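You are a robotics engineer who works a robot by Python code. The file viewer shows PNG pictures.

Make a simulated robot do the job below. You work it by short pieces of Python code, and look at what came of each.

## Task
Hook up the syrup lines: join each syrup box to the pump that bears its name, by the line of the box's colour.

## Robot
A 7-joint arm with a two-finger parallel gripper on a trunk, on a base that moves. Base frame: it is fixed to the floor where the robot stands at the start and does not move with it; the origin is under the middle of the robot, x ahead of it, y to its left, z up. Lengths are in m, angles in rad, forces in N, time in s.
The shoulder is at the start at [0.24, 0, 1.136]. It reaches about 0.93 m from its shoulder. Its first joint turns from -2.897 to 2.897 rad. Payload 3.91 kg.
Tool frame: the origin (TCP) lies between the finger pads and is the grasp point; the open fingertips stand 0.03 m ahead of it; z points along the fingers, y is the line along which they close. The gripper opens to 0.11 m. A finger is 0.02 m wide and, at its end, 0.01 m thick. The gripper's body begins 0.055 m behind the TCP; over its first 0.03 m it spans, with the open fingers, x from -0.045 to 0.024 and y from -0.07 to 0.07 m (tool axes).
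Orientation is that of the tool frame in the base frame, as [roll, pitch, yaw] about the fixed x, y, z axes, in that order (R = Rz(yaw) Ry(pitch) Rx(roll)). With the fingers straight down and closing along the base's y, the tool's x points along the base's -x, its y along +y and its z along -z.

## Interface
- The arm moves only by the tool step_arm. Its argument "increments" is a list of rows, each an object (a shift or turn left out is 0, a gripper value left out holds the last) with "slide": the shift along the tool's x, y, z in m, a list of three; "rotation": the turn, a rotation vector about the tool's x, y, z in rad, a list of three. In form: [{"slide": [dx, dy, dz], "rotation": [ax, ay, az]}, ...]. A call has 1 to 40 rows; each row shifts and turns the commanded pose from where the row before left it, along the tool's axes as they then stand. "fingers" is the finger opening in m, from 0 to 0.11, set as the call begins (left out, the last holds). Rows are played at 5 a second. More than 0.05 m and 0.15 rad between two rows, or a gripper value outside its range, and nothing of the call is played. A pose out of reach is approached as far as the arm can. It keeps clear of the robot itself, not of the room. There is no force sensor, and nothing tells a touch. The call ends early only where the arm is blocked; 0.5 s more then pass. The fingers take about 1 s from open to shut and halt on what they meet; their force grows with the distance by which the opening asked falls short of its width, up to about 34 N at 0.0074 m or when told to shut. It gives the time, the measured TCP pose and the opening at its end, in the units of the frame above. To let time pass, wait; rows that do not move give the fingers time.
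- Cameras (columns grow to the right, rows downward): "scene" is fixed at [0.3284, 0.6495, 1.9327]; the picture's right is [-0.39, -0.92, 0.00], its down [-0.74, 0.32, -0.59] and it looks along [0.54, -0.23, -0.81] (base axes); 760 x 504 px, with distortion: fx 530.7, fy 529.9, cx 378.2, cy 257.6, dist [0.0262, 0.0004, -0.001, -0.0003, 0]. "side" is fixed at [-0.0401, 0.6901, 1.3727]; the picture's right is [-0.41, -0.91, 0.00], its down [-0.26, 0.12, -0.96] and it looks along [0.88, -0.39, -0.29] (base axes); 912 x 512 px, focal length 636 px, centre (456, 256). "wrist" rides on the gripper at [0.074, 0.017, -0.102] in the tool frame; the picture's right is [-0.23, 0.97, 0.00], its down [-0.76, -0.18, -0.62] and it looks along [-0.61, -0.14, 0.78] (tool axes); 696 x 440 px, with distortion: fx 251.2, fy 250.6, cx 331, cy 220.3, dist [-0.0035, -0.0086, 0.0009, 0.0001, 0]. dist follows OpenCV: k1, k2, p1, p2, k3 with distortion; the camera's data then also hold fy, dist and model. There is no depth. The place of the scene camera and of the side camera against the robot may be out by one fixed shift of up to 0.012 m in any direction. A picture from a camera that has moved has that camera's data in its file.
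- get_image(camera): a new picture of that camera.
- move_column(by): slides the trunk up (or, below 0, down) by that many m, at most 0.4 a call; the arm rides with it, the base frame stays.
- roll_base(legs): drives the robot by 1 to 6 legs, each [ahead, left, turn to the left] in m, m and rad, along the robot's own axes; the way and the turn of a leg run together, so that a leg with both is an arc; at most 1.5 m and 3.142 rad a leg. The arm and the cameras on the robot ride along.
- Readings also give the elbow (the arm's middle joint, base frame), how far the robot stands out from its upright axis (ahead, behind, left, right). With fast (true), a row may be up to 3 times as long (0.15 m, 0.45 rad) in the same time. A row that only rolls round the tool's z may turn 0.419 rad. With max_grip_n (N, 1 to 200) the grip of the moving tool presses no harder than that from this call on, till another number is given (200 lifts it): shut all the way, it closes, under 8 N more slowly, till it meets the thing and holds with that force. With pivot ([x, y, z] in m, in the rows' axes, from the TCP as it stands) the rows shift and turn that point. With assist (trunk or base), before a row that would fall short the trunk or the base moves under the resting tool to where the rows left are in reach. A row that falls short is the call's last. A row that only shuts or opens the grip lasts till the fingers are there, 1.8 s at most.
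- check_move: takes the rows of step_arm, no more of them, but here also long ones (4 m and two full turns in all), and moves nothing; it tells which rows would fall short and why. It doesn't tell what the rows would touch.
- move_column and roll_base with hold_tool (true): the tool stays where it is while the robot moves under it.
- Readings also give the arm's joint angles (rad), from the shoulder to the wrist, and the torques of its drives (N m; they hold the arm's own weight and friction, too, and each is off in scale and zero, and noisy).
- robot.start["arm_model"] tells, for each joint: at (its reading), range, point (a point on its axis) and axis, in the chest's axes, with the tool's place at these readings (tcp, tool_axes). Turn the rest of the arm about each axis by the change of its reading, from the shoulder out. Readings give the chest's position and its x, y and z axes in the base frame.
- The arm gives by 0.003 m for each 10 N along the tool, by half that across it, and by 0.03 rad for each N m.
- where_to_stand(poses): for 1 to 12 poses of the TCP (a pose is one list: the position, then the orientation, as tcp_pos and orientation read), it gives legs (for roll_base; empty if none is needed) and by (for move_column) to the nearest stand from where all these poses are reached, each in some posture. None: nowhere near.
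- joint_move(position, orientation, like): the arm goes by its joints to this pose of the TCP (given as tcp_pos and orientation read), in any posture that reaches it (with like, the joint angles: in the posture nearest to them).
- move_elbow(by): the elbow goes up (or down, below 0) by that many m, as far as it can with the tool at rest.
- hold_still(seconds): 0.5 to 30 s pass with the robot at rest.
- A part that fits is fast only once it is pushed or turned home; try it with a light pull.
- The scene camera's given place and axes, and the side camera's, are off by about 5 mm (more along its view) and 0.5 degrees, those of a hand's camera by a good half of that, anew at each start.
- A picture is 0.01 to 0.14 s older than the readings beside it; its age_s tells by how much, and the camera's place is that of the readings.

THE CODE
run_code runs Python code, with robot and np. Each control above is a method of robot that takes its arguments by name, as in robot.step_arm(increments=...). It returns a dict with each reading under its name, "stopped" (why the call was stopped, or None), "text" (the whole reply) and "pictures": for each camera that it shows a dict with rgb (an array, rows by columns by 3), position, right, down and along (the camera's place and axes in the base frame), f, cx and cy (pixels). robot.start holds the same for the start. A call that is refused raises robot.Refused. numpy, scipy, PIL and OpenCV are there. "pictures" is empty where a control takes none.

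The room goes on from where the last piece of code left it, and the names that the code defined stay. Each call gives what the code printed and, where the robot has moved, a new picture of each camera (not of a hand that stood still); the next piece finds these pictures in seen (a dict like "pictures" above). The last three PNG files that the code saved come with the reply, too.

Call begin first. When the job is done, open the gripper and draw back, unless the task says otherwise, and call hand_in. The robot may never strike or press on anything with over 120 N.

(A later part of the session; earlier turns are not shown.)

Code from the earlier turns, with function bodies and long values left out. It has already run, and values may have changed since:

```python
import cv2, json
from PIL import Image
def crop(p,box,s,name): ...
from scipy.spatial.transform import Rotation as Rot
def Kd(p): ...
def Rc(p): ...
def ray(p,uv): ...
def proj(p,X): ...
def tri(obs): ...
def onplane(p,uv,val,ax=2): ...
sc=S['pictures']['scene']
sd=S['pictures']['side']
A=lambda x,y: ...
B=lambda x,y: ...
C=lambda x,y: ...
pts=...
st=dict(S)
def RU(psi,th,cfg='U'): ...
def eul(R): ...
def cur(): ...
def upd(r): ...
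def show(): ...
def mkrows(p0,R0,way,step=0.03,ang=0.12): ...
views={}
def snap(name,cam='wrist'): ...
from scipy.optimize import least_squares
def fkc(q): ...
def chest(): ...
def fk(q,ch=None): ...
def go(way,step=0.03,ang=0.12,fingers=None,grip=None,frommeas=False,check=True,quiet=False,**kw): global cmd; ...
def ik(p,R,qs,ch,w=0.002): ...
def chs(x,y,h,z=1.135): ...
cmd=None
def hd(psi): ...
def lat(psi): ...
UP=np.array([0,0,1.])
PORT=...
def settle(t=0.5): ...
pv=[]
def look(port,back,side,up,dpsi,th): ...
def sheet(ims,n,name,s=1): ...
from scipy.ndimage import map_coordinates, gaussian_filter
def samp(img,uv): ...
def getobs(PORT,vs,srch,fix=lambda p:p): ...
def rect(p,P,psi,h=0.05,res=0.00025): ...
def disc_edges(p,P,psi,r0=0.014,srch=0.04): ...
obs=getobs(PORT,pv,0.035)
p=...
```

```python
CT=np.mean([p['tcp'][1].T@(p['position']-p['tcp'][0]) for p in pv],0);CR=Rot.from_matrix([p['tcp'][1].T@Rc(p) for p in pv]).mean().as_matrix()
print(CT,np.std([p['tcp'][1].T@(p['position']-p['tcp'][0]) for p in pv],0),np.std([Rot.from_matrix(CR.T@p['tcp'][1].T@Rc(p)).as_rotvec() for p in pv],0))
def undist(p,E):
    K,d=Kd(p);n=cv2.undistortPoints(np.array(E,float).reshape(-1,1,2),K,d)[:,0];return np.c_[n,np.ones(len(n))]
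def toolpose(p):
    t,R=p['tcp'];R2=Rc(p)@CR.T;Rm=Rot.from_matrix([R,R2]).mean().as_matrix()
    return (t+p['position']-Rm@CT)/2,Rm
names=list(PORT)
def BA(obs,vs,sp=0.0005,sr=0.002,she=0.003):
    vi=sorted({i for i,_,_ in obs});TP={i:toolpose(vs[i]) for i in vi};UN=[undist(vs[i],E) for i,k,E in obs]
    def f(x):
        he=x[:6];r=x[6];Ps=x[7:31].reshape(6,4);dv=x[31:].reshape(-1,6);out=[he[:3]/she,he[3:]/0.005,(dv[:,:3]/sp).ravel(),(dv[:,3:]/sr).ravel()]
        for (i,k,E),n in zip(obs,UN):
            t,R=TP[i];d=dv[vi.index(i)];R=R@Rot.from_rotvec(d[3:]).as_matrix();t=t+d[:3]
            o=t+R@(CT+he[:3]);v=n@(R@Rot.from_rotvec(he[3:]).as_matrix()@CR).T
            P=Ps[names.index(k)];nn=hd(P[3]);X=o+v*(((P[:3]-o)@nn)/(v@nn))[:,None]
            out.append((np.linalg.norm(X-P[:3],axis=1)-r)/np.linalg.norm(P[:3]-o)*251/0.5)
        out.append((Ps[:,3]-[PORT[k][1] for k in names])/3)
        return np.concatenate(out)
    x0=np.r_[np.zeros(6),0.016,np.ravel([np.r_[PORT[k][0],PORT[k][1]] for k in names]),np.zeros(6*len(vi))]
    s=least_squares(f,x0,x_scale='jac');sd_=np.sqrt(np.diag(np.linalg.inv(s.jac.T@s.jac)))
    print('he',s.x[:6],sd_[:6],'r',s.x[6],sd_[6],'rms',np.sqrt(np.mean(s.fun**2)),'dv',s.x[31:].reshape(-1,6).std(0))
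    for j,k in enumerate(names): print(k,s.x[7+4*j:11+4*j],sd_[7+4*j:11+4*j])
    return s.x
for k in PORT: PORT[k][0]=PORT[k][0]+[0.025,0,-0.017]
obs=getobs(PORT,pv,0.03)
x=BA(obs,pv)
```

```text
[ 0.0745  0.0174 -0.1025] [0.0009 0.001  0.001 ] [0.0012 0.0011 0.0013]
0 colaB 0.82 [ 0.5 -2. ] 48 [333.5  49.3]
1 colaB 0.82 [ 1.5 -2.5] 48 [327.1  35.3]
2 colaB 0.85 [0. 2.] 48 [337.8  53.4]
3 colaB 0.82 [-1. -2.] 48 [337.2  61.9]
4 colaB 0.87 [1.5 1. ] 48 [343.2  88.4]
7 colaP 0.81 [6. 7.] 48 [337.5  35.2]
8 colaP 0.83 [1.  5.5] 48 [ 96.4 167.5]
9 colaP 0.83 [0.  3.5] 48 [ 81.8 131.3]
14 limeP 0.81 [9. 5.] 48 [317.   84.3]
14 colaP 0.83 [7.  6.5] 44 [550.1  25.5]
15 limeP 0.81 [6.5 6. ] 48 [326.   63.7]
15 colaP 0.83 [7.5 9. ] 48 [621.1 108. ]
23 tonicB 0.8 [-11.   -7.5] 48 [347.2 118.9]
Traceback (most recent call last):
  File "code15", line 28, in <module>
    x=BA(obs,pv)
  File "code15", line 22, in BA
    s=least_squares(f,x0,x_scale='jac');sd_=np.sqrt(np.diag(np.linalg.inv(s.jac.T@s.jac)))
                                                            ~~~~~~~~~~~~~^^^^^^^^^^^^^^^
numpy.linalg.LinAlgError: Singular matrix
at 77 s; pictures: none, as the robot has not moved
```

```python
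disc_edges.__defaults__=(0.0165,0.04)
obs=getobs(PORT,pv,0.02)
x=BA(obs,pv,sp=0.0007,sr=0.001)
```

```text
0 colaB 0.96 [ 1. -2.] 48 [333.   49.4]
1 colaB 0.96 [ 1.5 -2.5] 48 [327.1  35.3]
2 colaB 0.96 [0.5 1.5] 48 [337.4  53.7]
3 colaB 0.95 [-0.5 -2.5] 48 [336.7  62.3]
4 colaB 0.96 [1.5 1. ] 48 [343.2  88.4]
6 limeP 0.96 [4. 5.] 48 [ 70.7 114.7]
6 colaP 0.96 [3. 6.] 48 [330.   33.5]
7 colaP 0.95 [6.  5.5] 48 [337.7  36.2]
8 colaP 0.96 [0. 5.] 48 [ 97.5 167.2]
9 colaP 0.96 [0.  3.5] 48 [ 81.7 131.3]
9 tonicP 0.97 [-2.5  4.5] 48 [343.8  55. ]
12 limeP 0.96 [7.5 4. ] 48 [326.5  59.2]
14 limeP 0.96 [8.  5.5] 48 [317.6  83.9]
14 colaP 0.97 [7. 6.] 42 [549.1  26.9]
15 limeP 0.97 [7.5 6. ] 48 [325.3  63.6]
15 colaP 0.96 [8.  7.5] 48 [619.5 108.7]
16 limeB 0.82 [11.  -9.5] 48 [300.1  62.1]
17 limeB 0.84 [ 8.5 -9. ] 48 [318.6  65.3]
18 limeB 0.9 [ 12.5 -10. ] 48 [312.4  61.4]
19 limeB 0.81 [10.5 -7.5] 48 [342.8 119.6]
20 tonicB 0.96 [-10.   -9.5] 48 [334.5  56. ]
21 tonicB 0.96 [ -9.5 -10. ] 48 [345.6  45.7]
22 tonicB 0.96 [-10.5  -8.5] 48 [331.2  66.3]
23 tonicB 0.95 [-11.  -8.] 48 [347.3 119.1]
he [ 0.0021 -0.0011 -0.0036  0.0024 -0.0006  0.0011] [0.0011 0.0008 0.0011 0.0019 0.0012 0.0017] r 0.017040730262406538 4.110479372294e-05 rms 0.19224409153893474 dv [0.0003 0.0004 0.0002 0.0002 0.0001 0.0001]
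limeP [ 0.9442  0.597   1.1346 11.1876] [0.0008 0.0008 0.0015 0.2076]
colaP [ 0.9832  0.401   1.1348 11.1231] [0.0007 0.0007 0.0015 0.1785]
tonicP [ 1.0221  0.2052  1.1354 11.2052] [0.0009 0.0009 0.0016 0.3089]
colaB [ 0.9275  0.3267  0.9296 11.209 ] [0.0007 0.0007 0.0015 0.213 ]
limeB [0.6515 0.6695 0.929  8.7096] [0.0007 0.0008 0.0015 0.1929]
tonicB [ 0.7699 -0.0878  0.9294 16.1533] [0.0007 0.0008 0.0015 0.1963]
at 77 s; pictures: none, as the robot has not moved
```

```python
HE=x[:6].copy()
for j,k in enumerate(names): PORT[k]=[x[7+4*j:10+4*j].copy(),float(x[10+4*j])]
def toolcam(p):
    q=dict(p);R=Rot.from_rotvec(HE[3:]).as_matrix()@CR;q.update(position=CT+HE[:3],right=R[:,0],down=R[:,1],along=R[:,2]);return q
def fix(p):
    q=dict(p);t,Rt=toolpose(p);R=Rt@Rot.from_rotvec(HE[3:]).as_matrix()@CR;q.update(position=t+Rt@(CT+HE[:3]),right=R[:,0],down=R[:,1],along=R[:,2]);return q
def overlay(p,polys,box,s,name=None,col=(0,255,255)):
    im=np.array(Image.fromarray(p['rgb']).crop(box).resize((int((box[2]-box[0])*s),int((box[3]-box[1])*s)),Image.BICUBIC))
    for X in polys:
        u=(proj(p,X)-box[:2]+.5)*s-.5
        if len(u)==1: cv2.drawMarker(im,tuple(np.round(u[0]).astype(int).tolist()),col,cv2.MARKER_CROSS,10,1)
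        else: cv2.polylines(im,[np.round(u*16).astype(np.int32)],False,col,1,cv2.LINE_AA,4)
    if name: Image.fromarray(im).save(name)
    return im
def fingers(g): return [np.array([[.01,s*g/2,-0.03],[.01,s*g/2,.03],[-.01,s*g/2,.03],[-.01,s*g/2,-.03]]) for s in(1,-1)]
overlay(toolcam(pv[0]),fingers(0.1098),(160,120,540,300),4,'a.png')
# fixed cameras
def refine_fixed(p,off):
    ob=[]
    for k,(P,psi) in PORT.items():
        E,s,c=disc_edges(p,P+off,psi,srch=0.02)
        if len(E)>20: ob.append((k,E.mean(0)));print(k,round(s,2),E.mean(0),pts[k])
    def mk(x):
        q=dict(p);R=Rot.from_rotvec(x[3:]).as_matrix()@Rc(p);q.update(position=p['position']+x[:3],right=R[:,0],down=R[:,1],along=R[:,2]);return q
    s=least_squares(lambda x:np.r_[np.ravel([proj(mk(x),PORT[k][0])[0]-u for k,u in ob])/0.4,x[:3]/0.012,x[3:]/0.009],np.zeros(6))
    print(s.x,s.fun[:-6]*0.4);q=mk(s.x);return {k:q[k] for k in('position','right','down','along')}
FX={'side':refine_fixed(sd,np.array([-0.025,0.012,0.015])),'scene':refine_fixed(sc,np.array([-0.025,0.012,0.015]))}
def fx(p,c): q=dict(p);q.update(FX[c]);return q
for k,(a,b) in pts.items():
    X,e=tri([(fx(sc,'scene'),a),(fx(sd,'side'),b)]);print(k,X,e[0].round(4))
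```

```text
limeP 0.97 [244.8151 227.2006] ((276, 264), (244.75, 227.0))
colaP 0.96 [363.2513 210.3215] ((366.5, 218), (363.0, 210.25))
tonicP 0.96 [459.5544 196.5716] ((445, 177.5), (459.25, 196.5))
colaB 0.93 [418.2681 327.6808] ((407.1, 284.5), (418.25, 327.5))
limeB 0.95 [227.0445 461.6549] ((300, 461), (227, 461))
tonicB 0.93 [667.4458 321.5391] ((603, 279), (667, 322))
[ 0.0013 -0.0021 -0.0071  0.0013 -0.0026 -0.0047] [ 0.0951 -0.0026  0.0225  0.0064 -0.1341 -0.1572  0.3598  0.0413 -0.1252  0.042  -0.179   0.0525]
limeP 0.94 [275.4967 263.6384] ((276, 264), (244.75, 227.0))
colaP 0.94 [365.4846 217.7248] ((366.5, 218), (363.0, 210.25))
tonicP 0.93 [444.7227 177.4587] ((445, 177.5), (459.25, 196.5))
colaB 0.88 [407.0738 285.0274] ((407.1, 284.5), (418.25, 327.5))
limeB 0.88 [300.0164 461.5083] ((300, 461), (227, 461))
tonicB 0.79 [602.4628 278.567 ] ((603, 279), (667, 322))
[ 0.0038 -0.0055 -0.0029  0.0007 -0.0108  0.0044] [ 0.0142  0.0528  0.0088  0.137   0.0584 -0.1808  0.2029 -0.1919 -0.0582  0.0782 -0.2103  0.0609]
limeP [0.9427 0.5968 1.1353] 0.0005
colaP [0.9818 0.4006 1.1353] 0.0012
tonicP [1.0213 0.2055 1.1355] 0.0004
colaB [0.9285 0.3269 0.9297] 0.0002
limeB [0.6523 0.6692 0.9293] 0.0001
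tonicB [ 0.7689 -0.0877  0.9292] 0.0011
colacornerL [0.9131 0.4094 0.8823] 0.0002
colacornerR [0.9445 0.2462 0.8831] 0.0003
g1tip [0.8327 0.5024 0.8911] 0.0001
g1 [0.8162 0.4751 0.8924] 0.0003
g1back [0.8018 0.4513 0.8946] 0.0005
g2tip [0.7588 0.5374 0.8909] 0.0003
g2 [0.7472 0.508  0.8922] 0.0001
g2back [0.7366 0.4816 0.8947] 0.0002
y1tip [0.978  0.1028 0.8945] 0.0009
y1 [0.9666 0.1289 0.8907] 0.0002
y2tip [0.9375 0.0748 0.8932] 0.001
y2 [0.9252 0.1024 0.8911] 0.0002
r1tip [0.8676 0.1683 0.8934] 0.0011
r1 [0.8514 0.1935 0.8917] 0.0005
r2tip [0.8232 0.1656 0.8925] 0.0011
r2 [0.8063 0.1914 0.8921] 0.0006
tablecorner [ 0.7315 -0.2256  0.8757] 0.0007
shelfFR [1.0457 0.082  1.092 ] 0.0002
shelfFL [0.9293 0.7222 1.0877] 0.0008
limeTL [0.6365 0.7506 1.0281] 0.0007
limeTR [0.6655 0.5858 1.0299] 0.0005
limeBackR [0.896  0.6218 1.0282] 0.0003
limeBackL [0.8712 0.7849 1.03  ] 0.0012
tonicTL [ 0.7446 -0.0031  1.0243] 0.0061
tonicTR [ 0.7922 -0.1663  1.03  ] 0.0008
tonicBackL [0.9735 0.0604 1.0291] 0.0002
tonicBackR [ 1.02   -0.1006  1.0288] 0.0016
at 77 s; pictures: a.png
```

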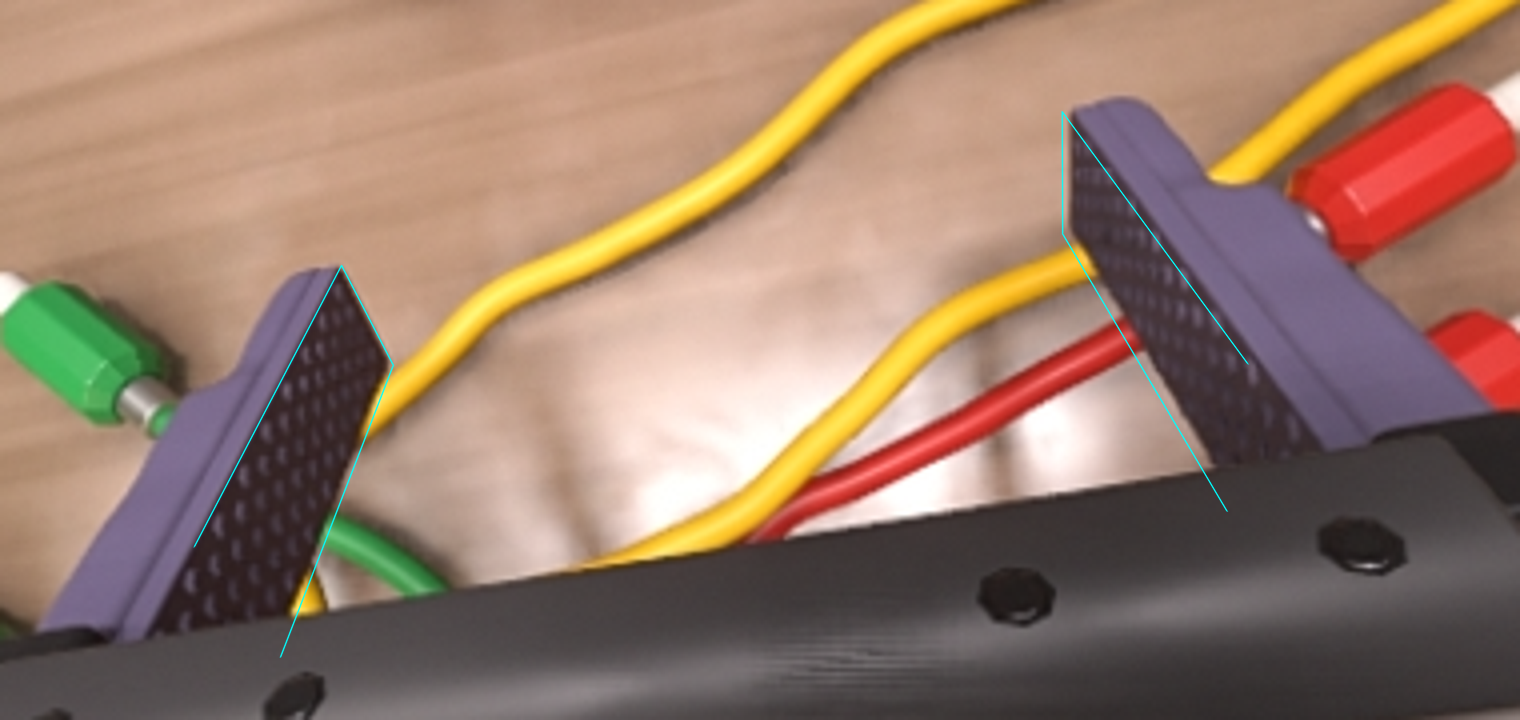

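```python
def rectplug(p,c,d,L=0.045,W=0.02,res=0.0001):
    d=d/np.linalg.norm(d);v=c-p['position'];s=np.cross(v,d);s/=np.linalg.norm(s)
    gu=np.arange(-L,L,res);gv=np.arange(-W,W,res);U,V=np.meshgrid(gu,gv)
    uv=proj(p,c+U.reshape(-1,1)*d+V.reshape(-1,1)*s).astype(np.float32)
    im=cv2.remap(p['rgb'],uv[:,0].reshape(U.shape),uv[:,1].reshape(U.shape),cv2.INTER_CUBIC)
    for t in np.arange(-0.04,0.041,0.005):
        xx=int(round((t+L)/res));cv2.line(im,(xx,0),(xx,25 if abs(t)>1e-6 else 60),(0,255,255),1)
    for t in np.arange(-0.015,0.016,0.005):
        yy=int(round((t+W)/res));cv2.line(im,(0,yy),(25 if abs(t)>1e-6 else 60,yy),(0,255,255),1)
    return im
v1=fix(pv[1]);v2=fix(pv[2]);l2=fix(views['lines2']);v0=fix(pv[0])
r1=np.array([0.8514,0.1935,0.8935]);r2=np.array([0.8063,0.1914,0.8935]);y2=np.array([0.9252,0.1024,0.8935]);g1=np.array([0.8162,0.4751,0.8935])
sheet([rectplug(v1,r2,hd(-57)),rectplug(l2,r2,hd(-57)),rectplug(v2,y2,hd(-66)),rectplug(v0,y2,hd(-66)),rectplug(l2,g1,hd(59)),rectplug(v2,g1,hd(59))],2,'a.png')
```

```text
at 77 s; pictures: a.png
```

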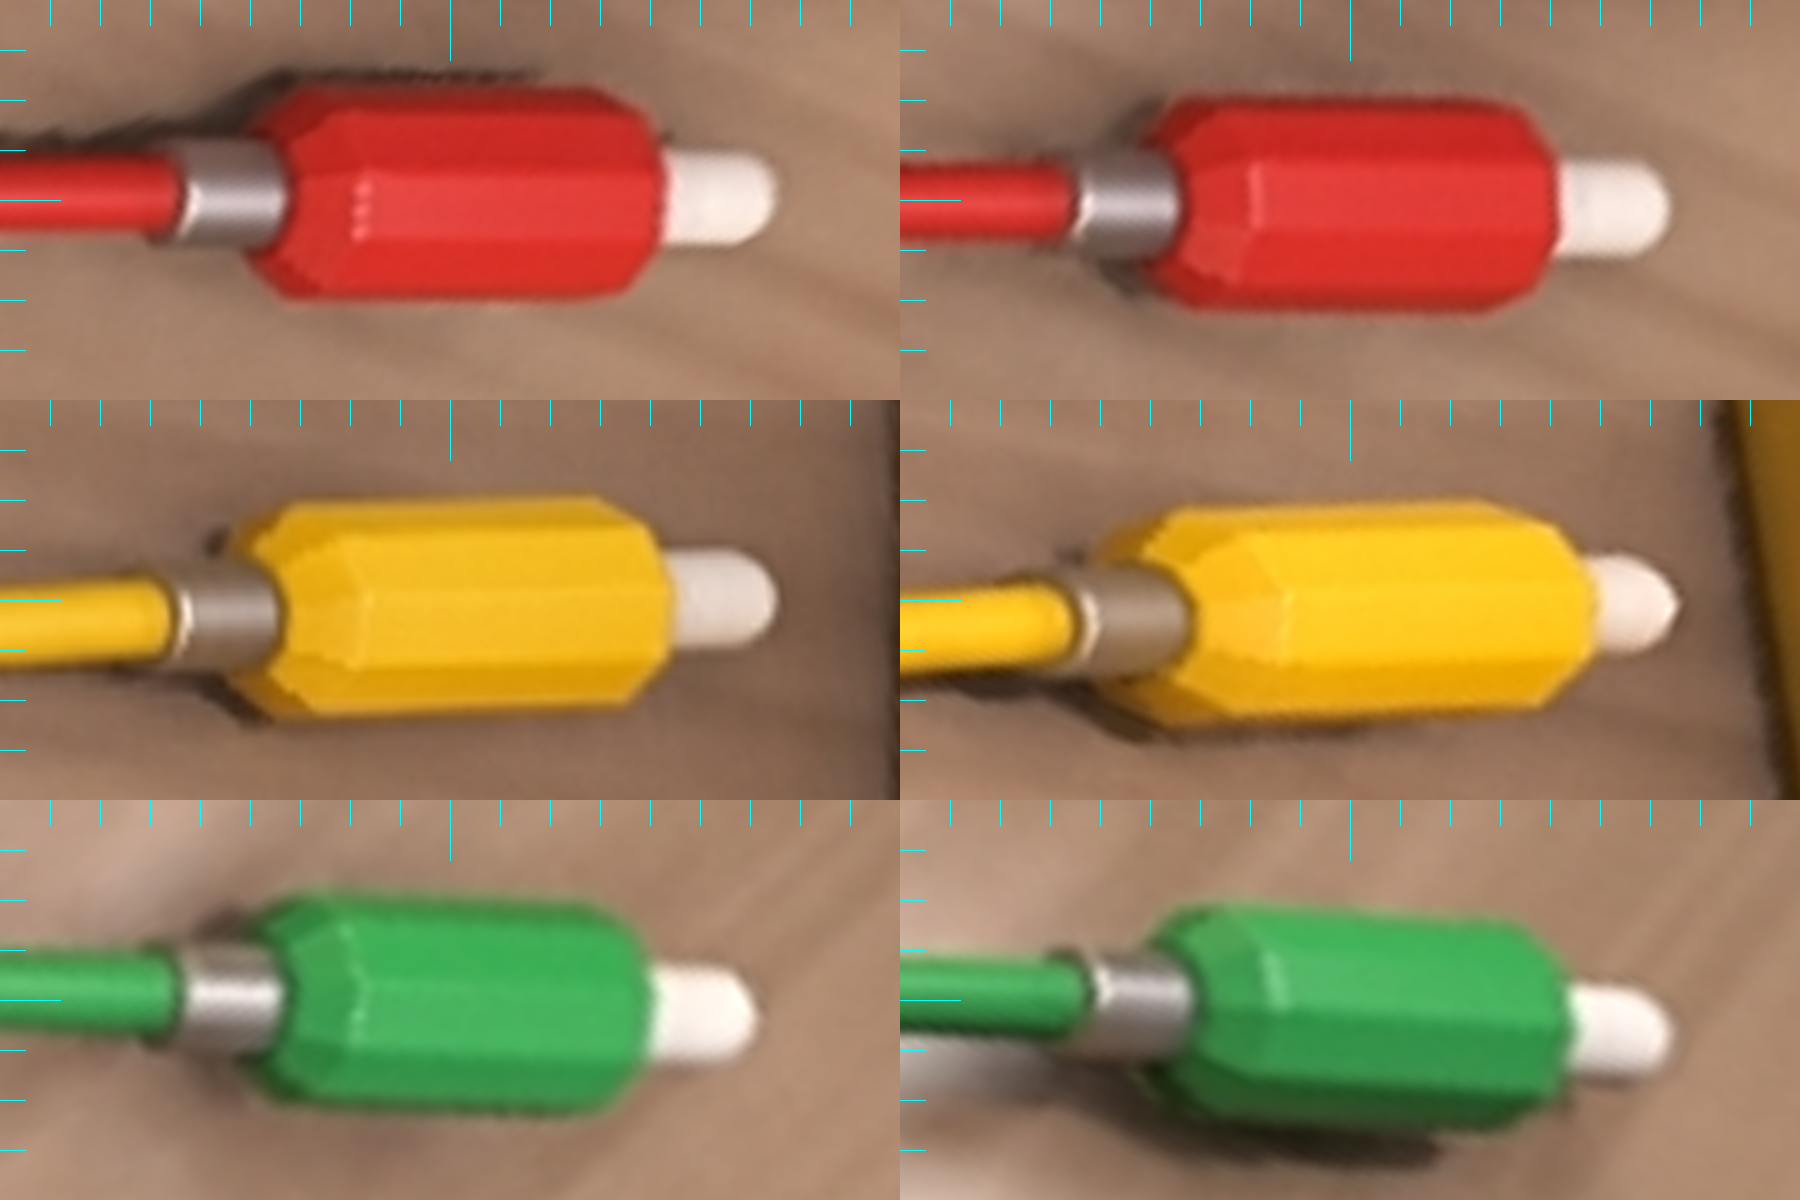

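```python
import matplotlib
ZT=0.883;ZA=0.8935
def topview(p,box=(0.55,1.1,-0.15,0.75),z=0.888,res=0.0007):
    gx=np.arange(box[1],box[0],-res);gy=np.arange(box[3],box[2],-res);Y,X=np.meshgrid(gy,gx)
    uv=proj(p,np.c_[X.ravel(),Y.ravel(),np.full(X.size,z)]).astype(np.float32)
    im=cv2.remap(p['rgb'],uv[:,0].reshape(X.shape),uv[:,1].reshape(X.shape),cv2.INTER_CUBIC)
    for t in np.arange(np.ceil(box[0]*20)/20,box[1],0.05):
        r=int((box[1]-t)/res);im[r:r+1]=im[r:r+1]//2+100;cv2.putText(im,'%.2f'%t,(2,r-2),0,0.45,(0,255,255),1)
    for t in np.arange(np.ceil(box[2]*20)/20,box[3],0.05):
        r=int((box[3]-t)/res);im[:,r:r+1]=im[:,r:r+1]//2+100;cv2.putText(im,'%.2f'%t,(r+2,12),0,0.45,(0,255,255),1)
    return im
Image.fromarray(topview(fx(sc,'scene'))).save('a.png')
def tcpfor(c,psi,th,clear=0.002):
    t=np.radians(th);front=0.03*np.sin(t)+0.01*np.cos(t)
    p=np.array(c,float)+hd(psi)*(0.015-0.0055-front);p[2]=ZT+clear+0.03*np.cos(t)+0.01*np.sin(t);return p
g1=np.array([0.8162,0.4751,ZA])-0.0005*lat(57)
G=tcpfor(g1,57,30)
go([([0.76,0.2,1.15],RU(20,25)),(G+[0,0,0.16],RU(57,30)),(G+[0,0,0.04],RU(57,30))],fingers=0.05);show()
p=fix(snap('g1pre'));Image.fromarray(rectplug(p,g1,hd(57))).save('b.png')
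```

```text
Traceback (most recent call last):
  File "code19", line 2, in <module>
    import matplotlib
ModuleNotFoundError: No module named 'matplotlib'
at 77 s; pictures: none, as the robot has not moved
```

```python
ZT=0.883;ZA=0.8935
def topview(p,box=(0.55,1.1,-0.15,0.75),z=0.888,res=0.0007):
    gx=np.arange(box[1],box[0],-res);gy=np.arange(box[3],box[2],-res);Y,X=np.meshgrid(gy,gx)
    uv=proj(p,np.c_[X.ravel(),Y.ravel(),np.full(X.size,z)]).astype(np.float32)
    im=cv2.remap(p['rgb'],uv[:,0].reshape(X.shape),uv[:,1].reshape(X.shape),cv2.INTER_CUBIC)
    for t in np.arange(np.ceil(box[0]*20)/20,box[1],0.05):
        r=int((box[1]-t)/res);im[r:r+1]=im[r:r+1]//2+100;cv2.putText(im,'%.2f'%t,(2,r-2),0,0.45,(0,255,255),1)
    for t in np.arange(np.ceil(box[2]*20)/20,box[3],0.05):
        r=int((box[3]-t)/res);im[:,r:r+1]=im[:,r:r+1]//2+100;cv2.putText(im,'%.2f'%t,(r+2,12),0,0.45,(0,255,255),1)
    return im
Image.fromarray(topview(fx(sc,'scene'))).save('a.png')
def tcpfor(c,psi,th,clear=0.002):
    t=np.radians(th);front=0.03*np.sin(t)+0.01*np.cos(t)
    p=np.array(c,float)+hd(psi)*(0.015-0.0055-front);p[2]=ZT+clear+0.03*np.cos(t)+0.01*np.sin(t);return p
g1=np.array([0.8162,0.4751,ZA])-0.0005*lat(57)
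G=tcpfor(g1,57,30)
go([([0.76,0.2,1.15],RU(20,25)),(G+[0,0,0.16],RU(57,30)),(G+[0,0,0.04],RU(57,30))],fingers=0.05);show()
p=fix(snap('g1pre'));Image.fromarray(rectplug(p,g1,hd(57))).save('b.png')
```

```text
at [0.8101 0.4629 0.9534] err mm [ 1.2 -0.1 -2.6] rot err [ 0.     0.001 -0.   ] gap 0.05
t 82.1 p [0.8101 0.4629 0.9534] z [ 0.2711  0.4195 -0.8663] x [0.4724 0.7262 0.4995] gap 0.05 q [0.881, 1.337, -1.398, 1.796, -1.808, 1.265, 0.084] elb [0.5544, 0.0853, 1.061]
at 82 s; pictures: scene, wrist, side, a.png, b.png
```

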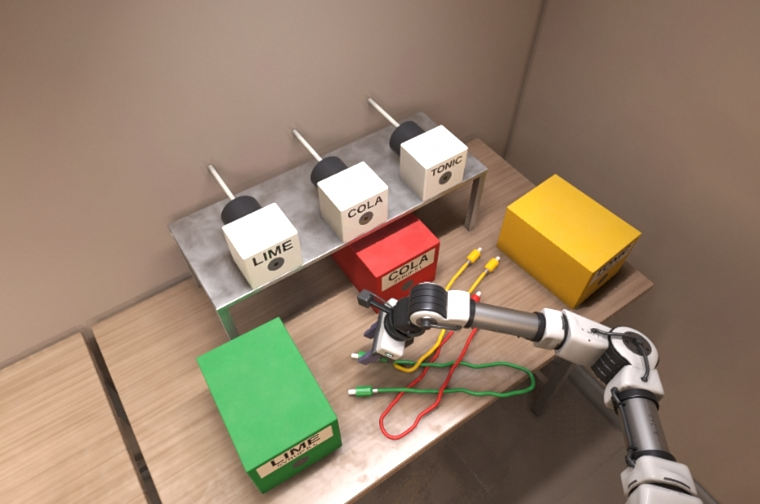

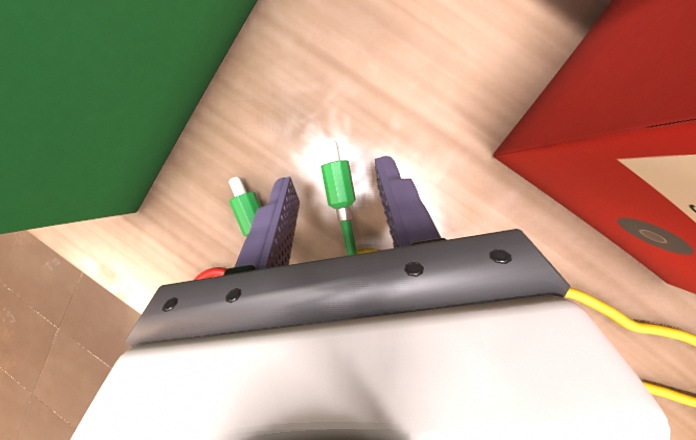

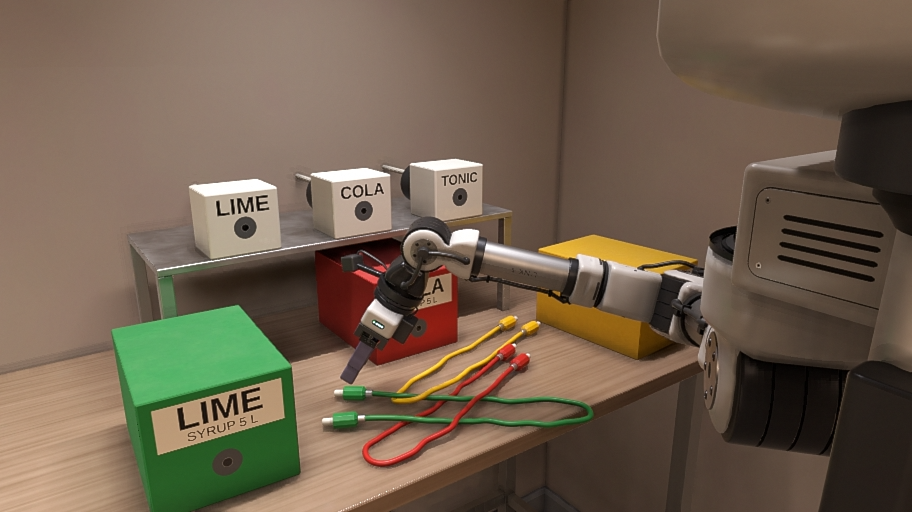

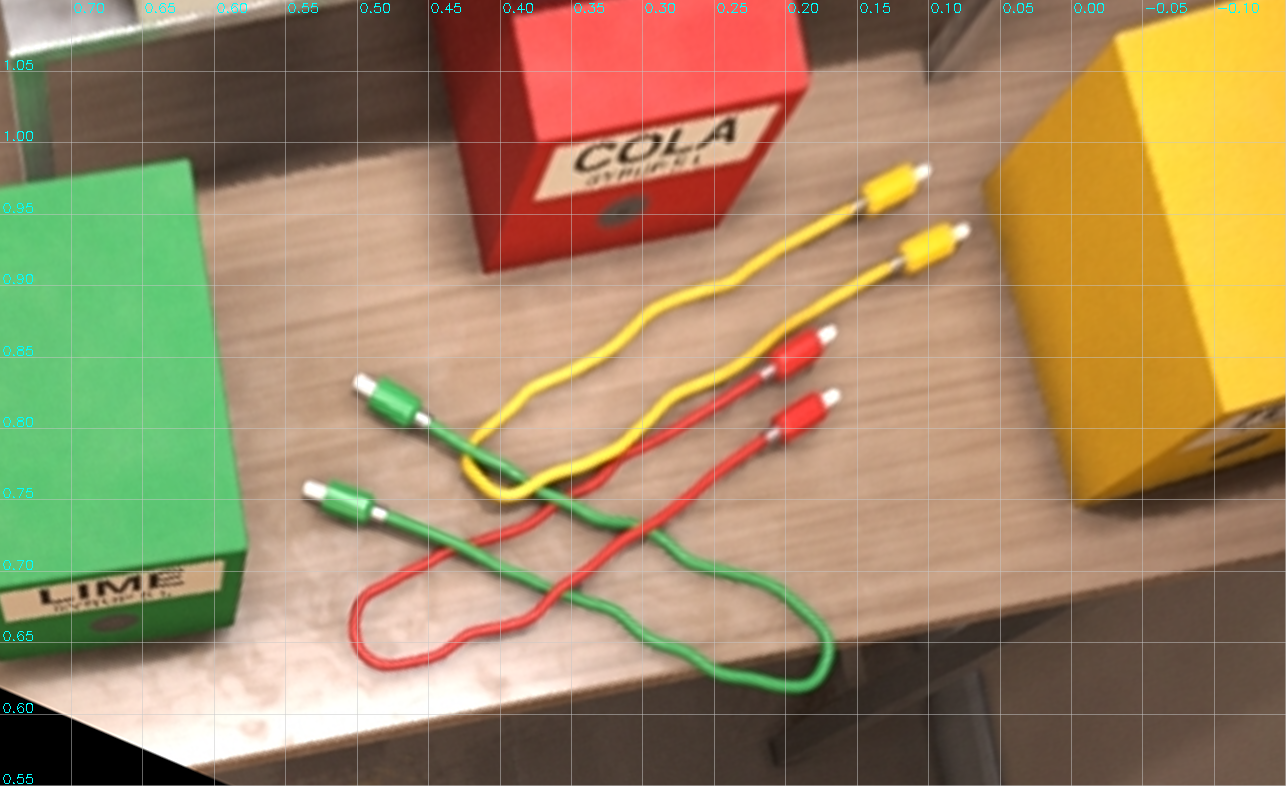

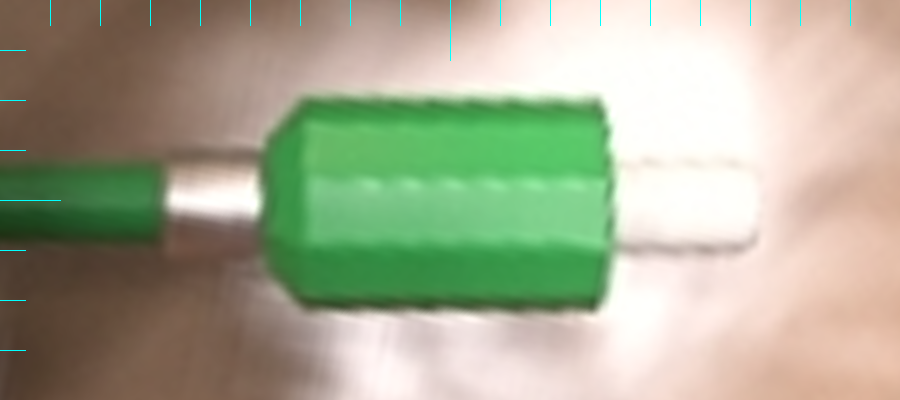

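```python
r=upd(robot.move_elbow(by=0.1));show()
def goc(p,R,tol=0.0012,n=2,**kw):
    p=np.array(p,float)
    off=cmd[0]-cur()[0] if cmd is not None and np.linalg.norm(cur()[0]-p)<0.06 else np.zeros(3)
    ok=go((p+off,R),quiet=True,**kw)
    for i in range(n):
        e=cur()[0]-p
        if not ok or np.linalg.norm(e)<tol: break
        ok=go((cmd[0]-0.8*e,R),quiet=True,**kw)
    print('goc',cur()[0],((cur()[0]-p)*1000).round(1),'off',None if cmd is None else ((cmd[0]-p)*1000).round(1),Rot.from_matrix(cur()[1]@R.T).as_rotvec().round(3));return ok
cmd=None
goc(G+[0,0,0.012],RU(57,30),step=0.015)
goc(G+[0,0,0.0005],RU(57,30),step=0.005)
p=fix(snap('g1low'));i1=rectplug(p,g1,hd(57))
def grip(w,n=None,rows=1):
    a=dict(increments=[{}]*rows,fingers=w)
    if n is not None:a['max_grip_n']=n
    r=upd(robot.step_arm(**a));print('gap',st['finger_gap'],st['tcp_pos']);return r
grip(0.0,25,rows=6)
p=fix(snap('g1grip'));i2=rectplug(p,g1,hd(57));sheet([i1,i2],2,'a.png')
```

```text
t 83.3 p [0.81   0.4634 0.9544] z [ 0.2729  0.4183 -0.8663] x [0.4724 0.7262 0.4995] gap 0.05 q [0.897, 1.644, -1.627, 1.796, -1.574, 0.981, 0.126] elb [0.5601, 0.0736, 1.1534]
goc [0.8083 0.4625 0.9283] [-0.6 -0.5  0.3] off [-0.9  1.  -1.9] [ 0.001  0.    -0.003]
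goc [0.8085 0.4633 0.9162] [-0.4  0.3 -0.3] off [-0.8  3.1 -0.8] [ 0.001  0.    -0.003]
gap 0.0203 [0.8086, 0.4633, 0.9163]
at 90 s; pictures: scene, wrist, side, a.png
```

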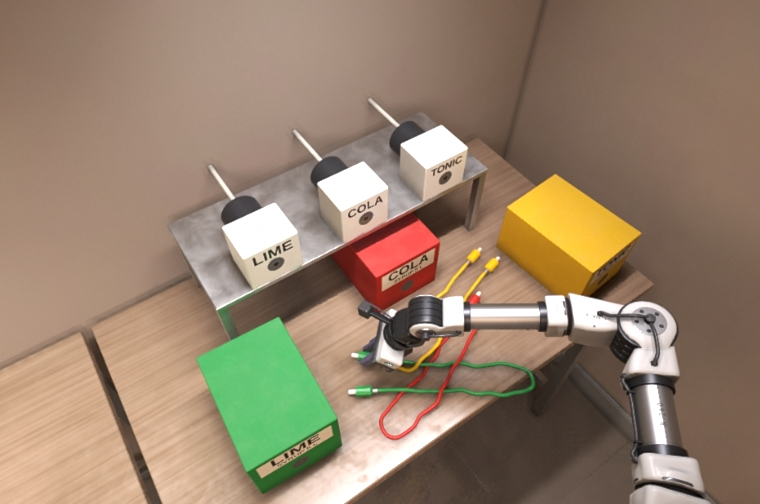

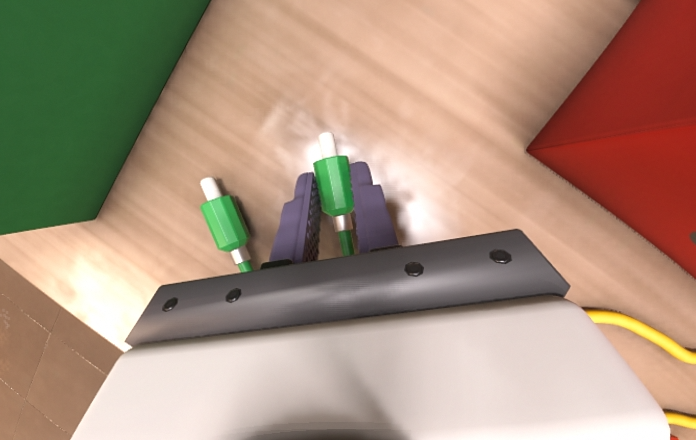

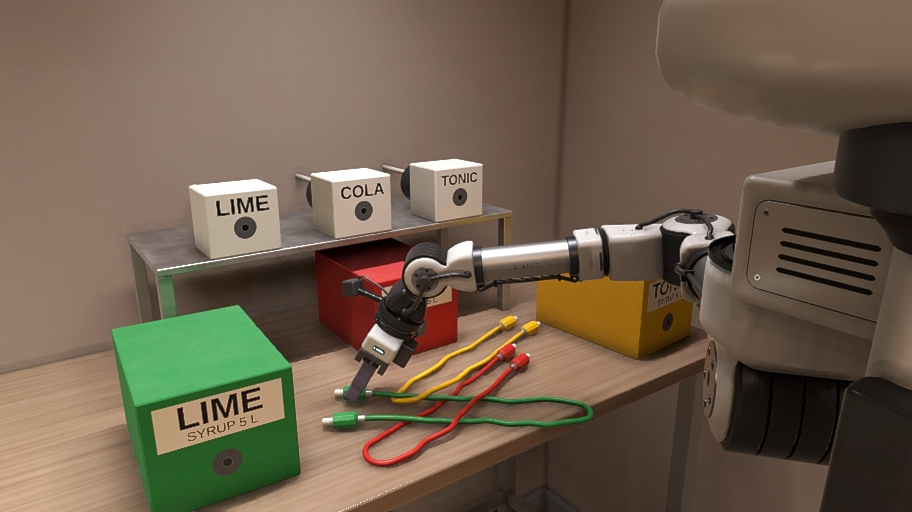

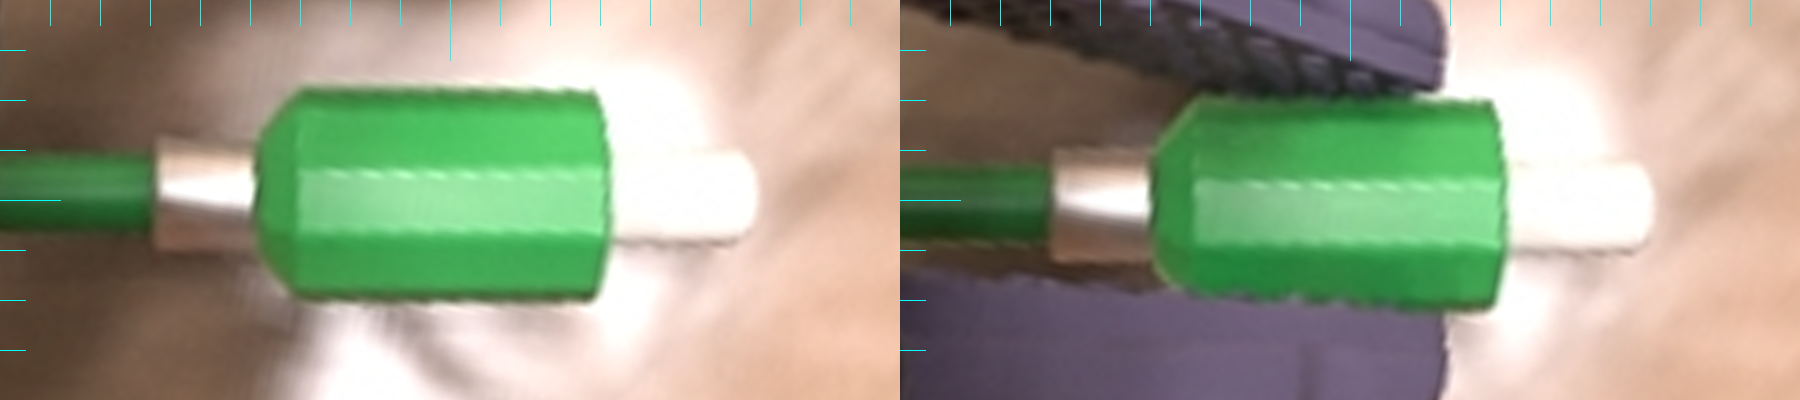

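```python
def W(c,psi,h,th=30): return (tcpfor([c[0],c[1],0],psi,th)+[0,0,h],RU(psi,th))
go([W(g1,57,0.025),W((0.828,0.435),25,0.03),W((0.838,0.385),-10,0.03),W((0.84,0.34),-40,0.025),W((0.838,0.308),-57,0.02)],step=0.012,ang=0.1);show()
crop(robot.get_image(camera='side')['pictures']['side'],(300,270,620,480),4,'a.png')
```

```text
at [0.8285 0.3181 0.9379] err mm [-1.8 -1.8  1.9] rot err [-0.001  0.    -0.006] gap 0.0205
t 95.1 p [0.8285 0.3181 0.9379] z [ 0.2694 -0.4216 -0.8658] x [ 0.4671 -0.729   0.5003] gap 0.0205 q [0.791, 1.714, -1.744, 1.693, -1.902, 1.651, 2.107] elb [0.5781, 0.1067, 1.1735]
at 95 s; pictures: scene, wrist, side, a.png
```

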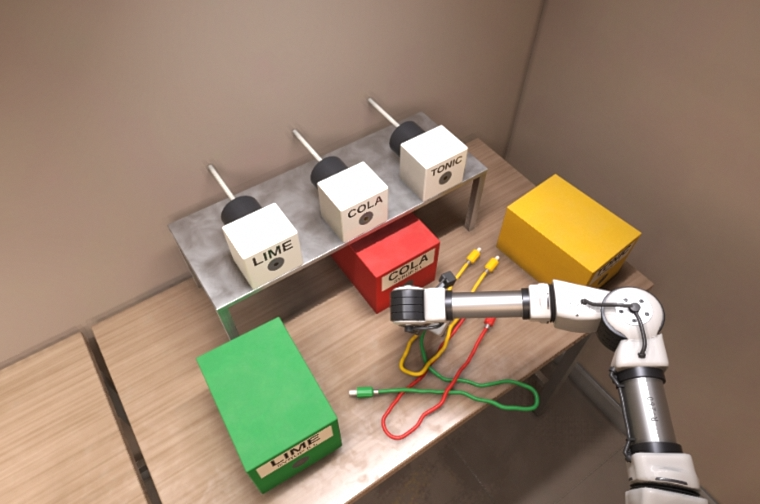

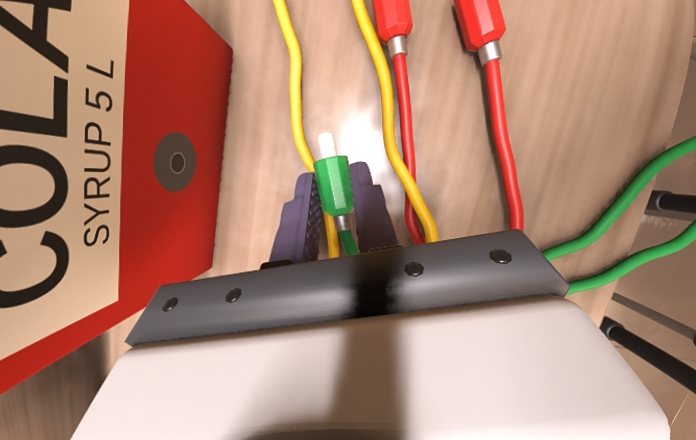

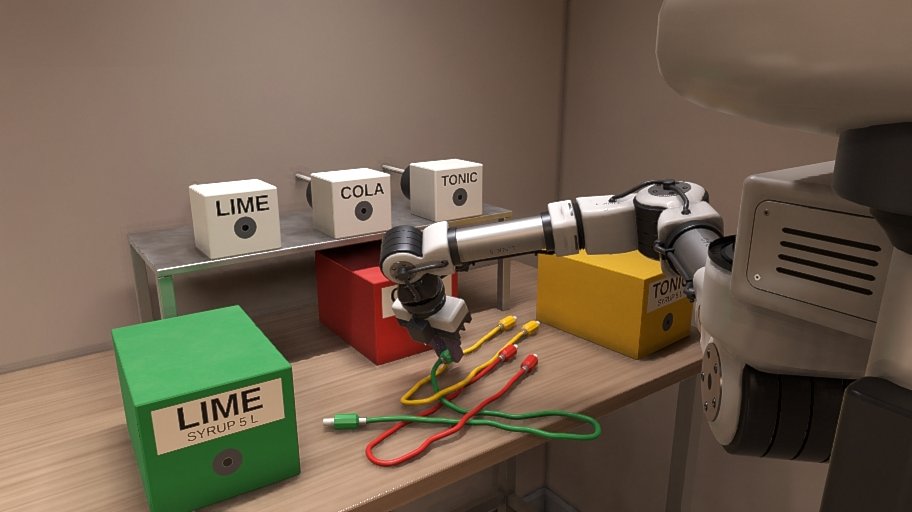

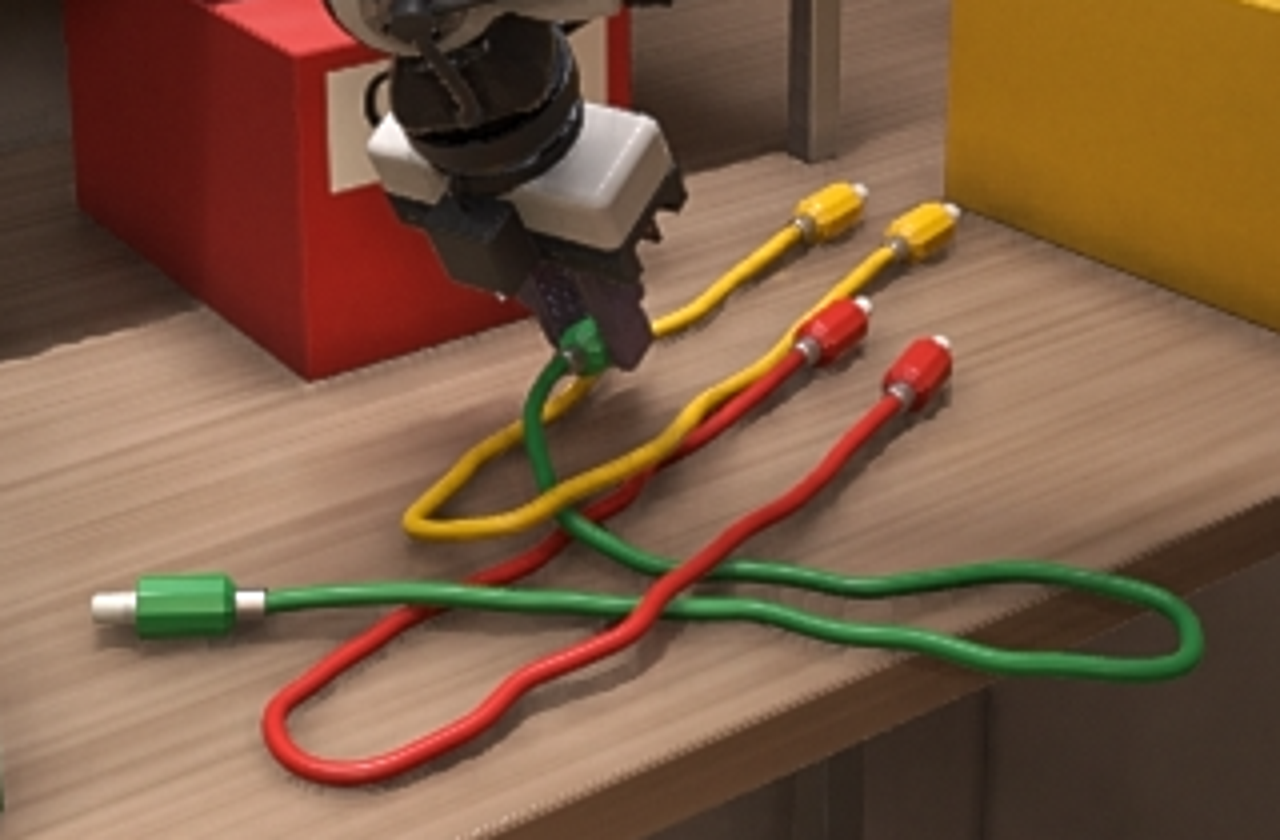

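```python
p=fix(snap('strip'))
for u in [(282,10),(295,60),(297,130),(310,165),(333,245),(360,10),(385,80),(392,150),(420,205),(432,235)]: print(u,onplane(p,u,0.888))
Image.fromarray(topview(p,(0.7,0.95,0.15,0.45),res=0.0003)).save('a.png')
```

```text
(282, 10) [0.9131 0.2136 0.888 ]
(295, 60) [0.8941 0.2399 0.888 ]
(297, 130) [0.8772 0.2822 0.888 ]
(310, 165) [0.8601 0.3015 0.888 ]
(333, 245) [0.8235 0.3498 0.888 ]
(360, 10) [0.864  0.1984 0.888 ]
(385, 80) [0.8325 0.2323 0.888 ]
(392, 150) [0.8106 0.2718 0.888 ]
(420, 205) [0.778  0.2993 0.888 ]
(432, 235) [0.7616 0.3156 0.888 ]
at 95 s; pictures: a.png
```

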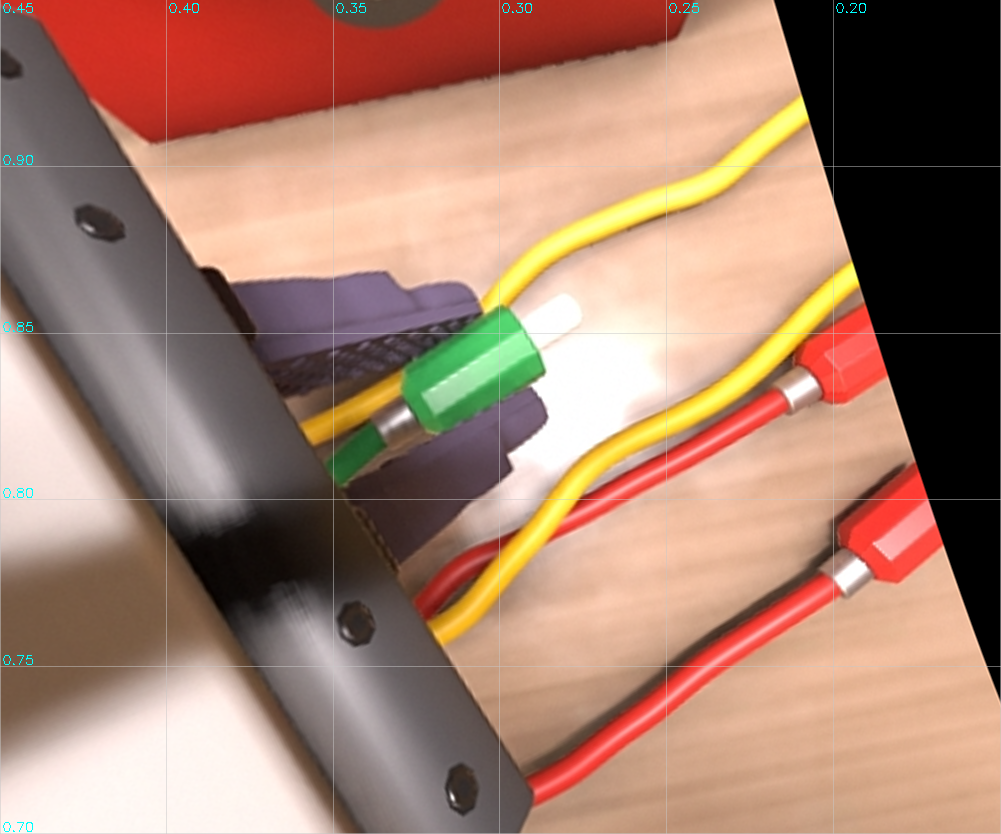

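```python
go([W((0.840,0.272),-58,0.018)],step=0.01)
goc(*W((0.840,0.272),-58,0.002),step=0.006)
grip(0.032,rows=4)
go([W((0.840,0.272),-58,0.06)],step=0.012)
go([W((0.76,0.15),-30,0.22)])
crop(robot.get_image(camera='side')['pictures']['side'],(300,270,620,480),4,'a.png')
```

```text
at [0.831  0.2809 0.9349] err mm [-1.5 -3.1  0.9] rot err [-0.    -0.002 -0.004] gap 0.0205
goc [0.8325 0.2839 0.9178] [ 0.  -0.1 -0.2] off [ 0.2  1.1 -0.2] [-0.001 -0.    -0.005]
gap 0.0315 [0.8325, 0.2838, 0.9178]
at [0.8331 0.2816 0.9775] err mm [ 0.6 -2.4  1.5] rot err [-0.001 -0.    -0.005] gap 0.0315
at [0.7469 0.1587 1.1361] err mm [-0.8  1.6  0.1] rot err [-0.006 -0.001 -0.004] gap 0.0315
at 103 s; pictures: scene, wrist, side, a.png
```

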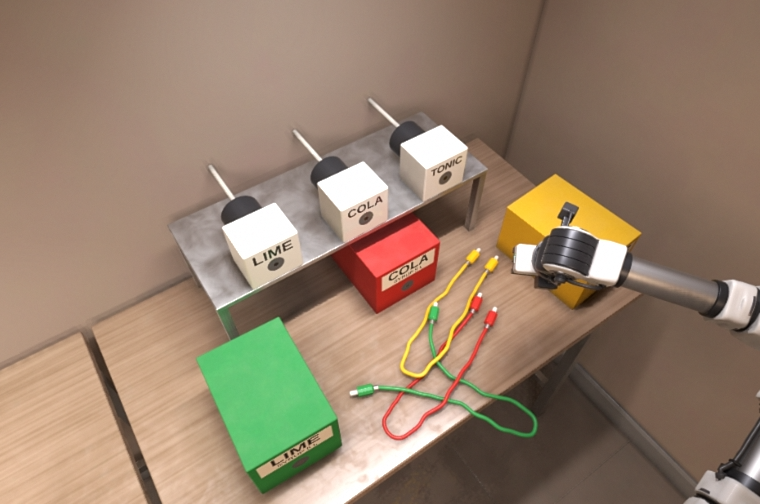

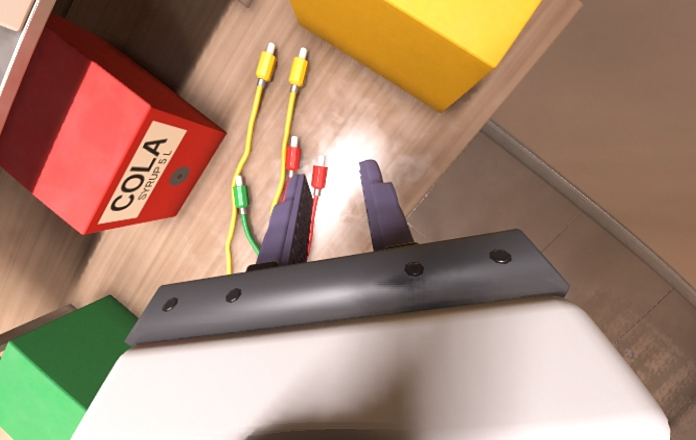

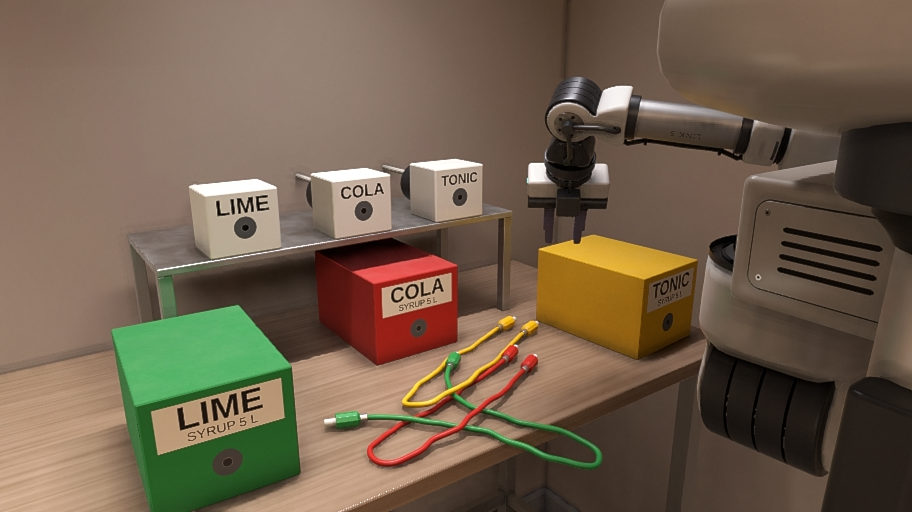

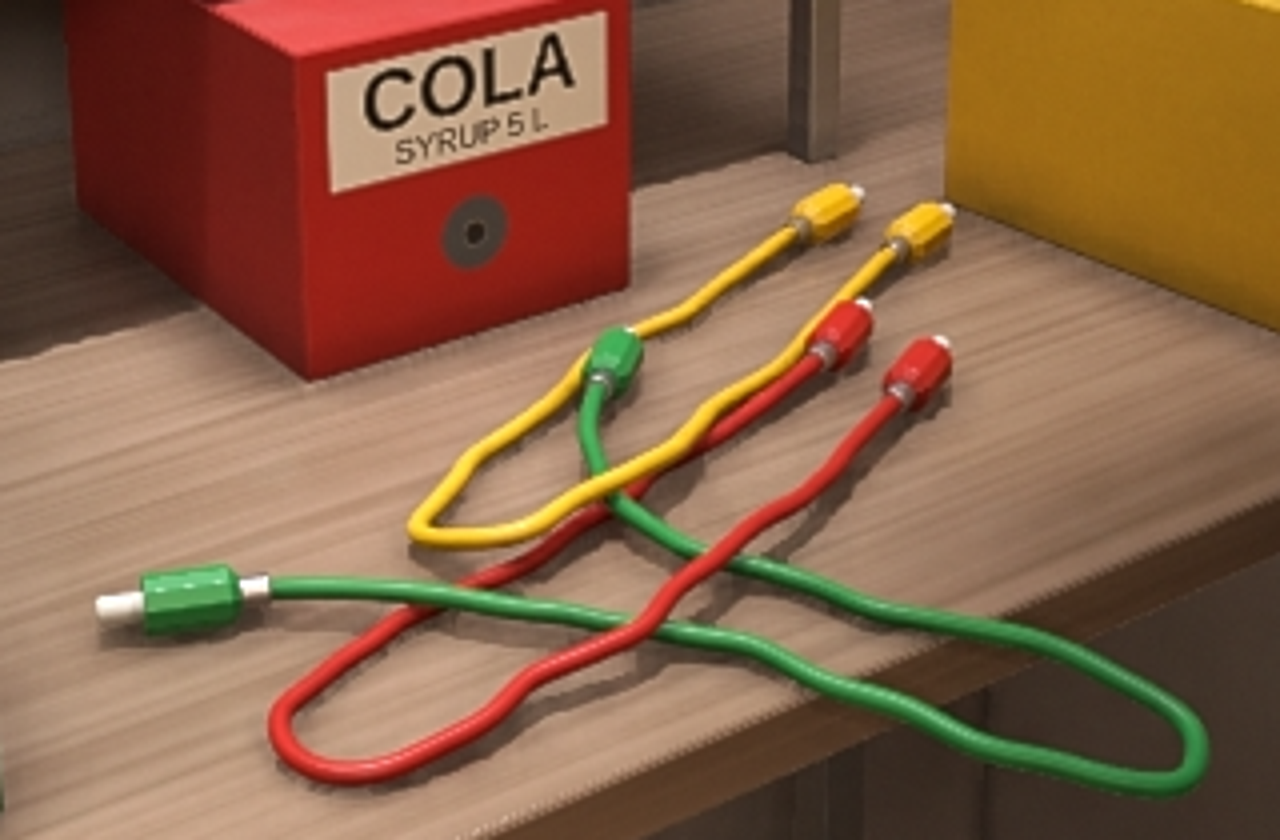

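```python
p=fix(snap('ov1'))
def plugfrom(p,utip,uback):
    a=onplane(p,utip,ZA);b=onplane(p,uback,ZA);d=a-b;L=np.linalg.norm(d);d/=L
    print('len',round(L,4));return (a+b)/2-0.0008*d,np.degrees(np.arctan2(d[1],d[0]))
c,psi=plugfrom(p,(303.5,48),(295.5,93));print(c,psi,plugfrom(p,(271.5,43),(261.5,87)))
TH=30
G=tcpfor(c,psi,TH)
go([(G+[-0.02,0,0.16],RU(psi,TH)),(G+[0,0,0.04],RU(psi,TH))],fingers=0.042);show()
p=fix(snap('pre'));Image.fromarray(rectplug(p,c,hd(psi))).save('b.png')
```

```text
len 0.06
len 0.0601
[0.9227 0.1026 0.8935] -53.70319315423154 (array([0.9617, 0.132 , 0.8935]), np.float64(-57.96299253889813))
at [0.9134 0.1113 0.9597] err mm [-0.9 -2.7  3.7] rot err [-0.007 -0.001 -0.004] gap 0.0417
t 106.1 p [0.9134 0.1113 0.9597] z [ 0.2957 -0.4101 -0.8628] x [ 0.5096 -0.6963  0.5055] gap 0.0417 q [1.025, 1.705, -1.723, 1.388, -1.943, 1.426, 1.559] elb [0.5303, 0.0413, 1.1737]
at 106 s; pictures: scene, wrist, side, b.png
```

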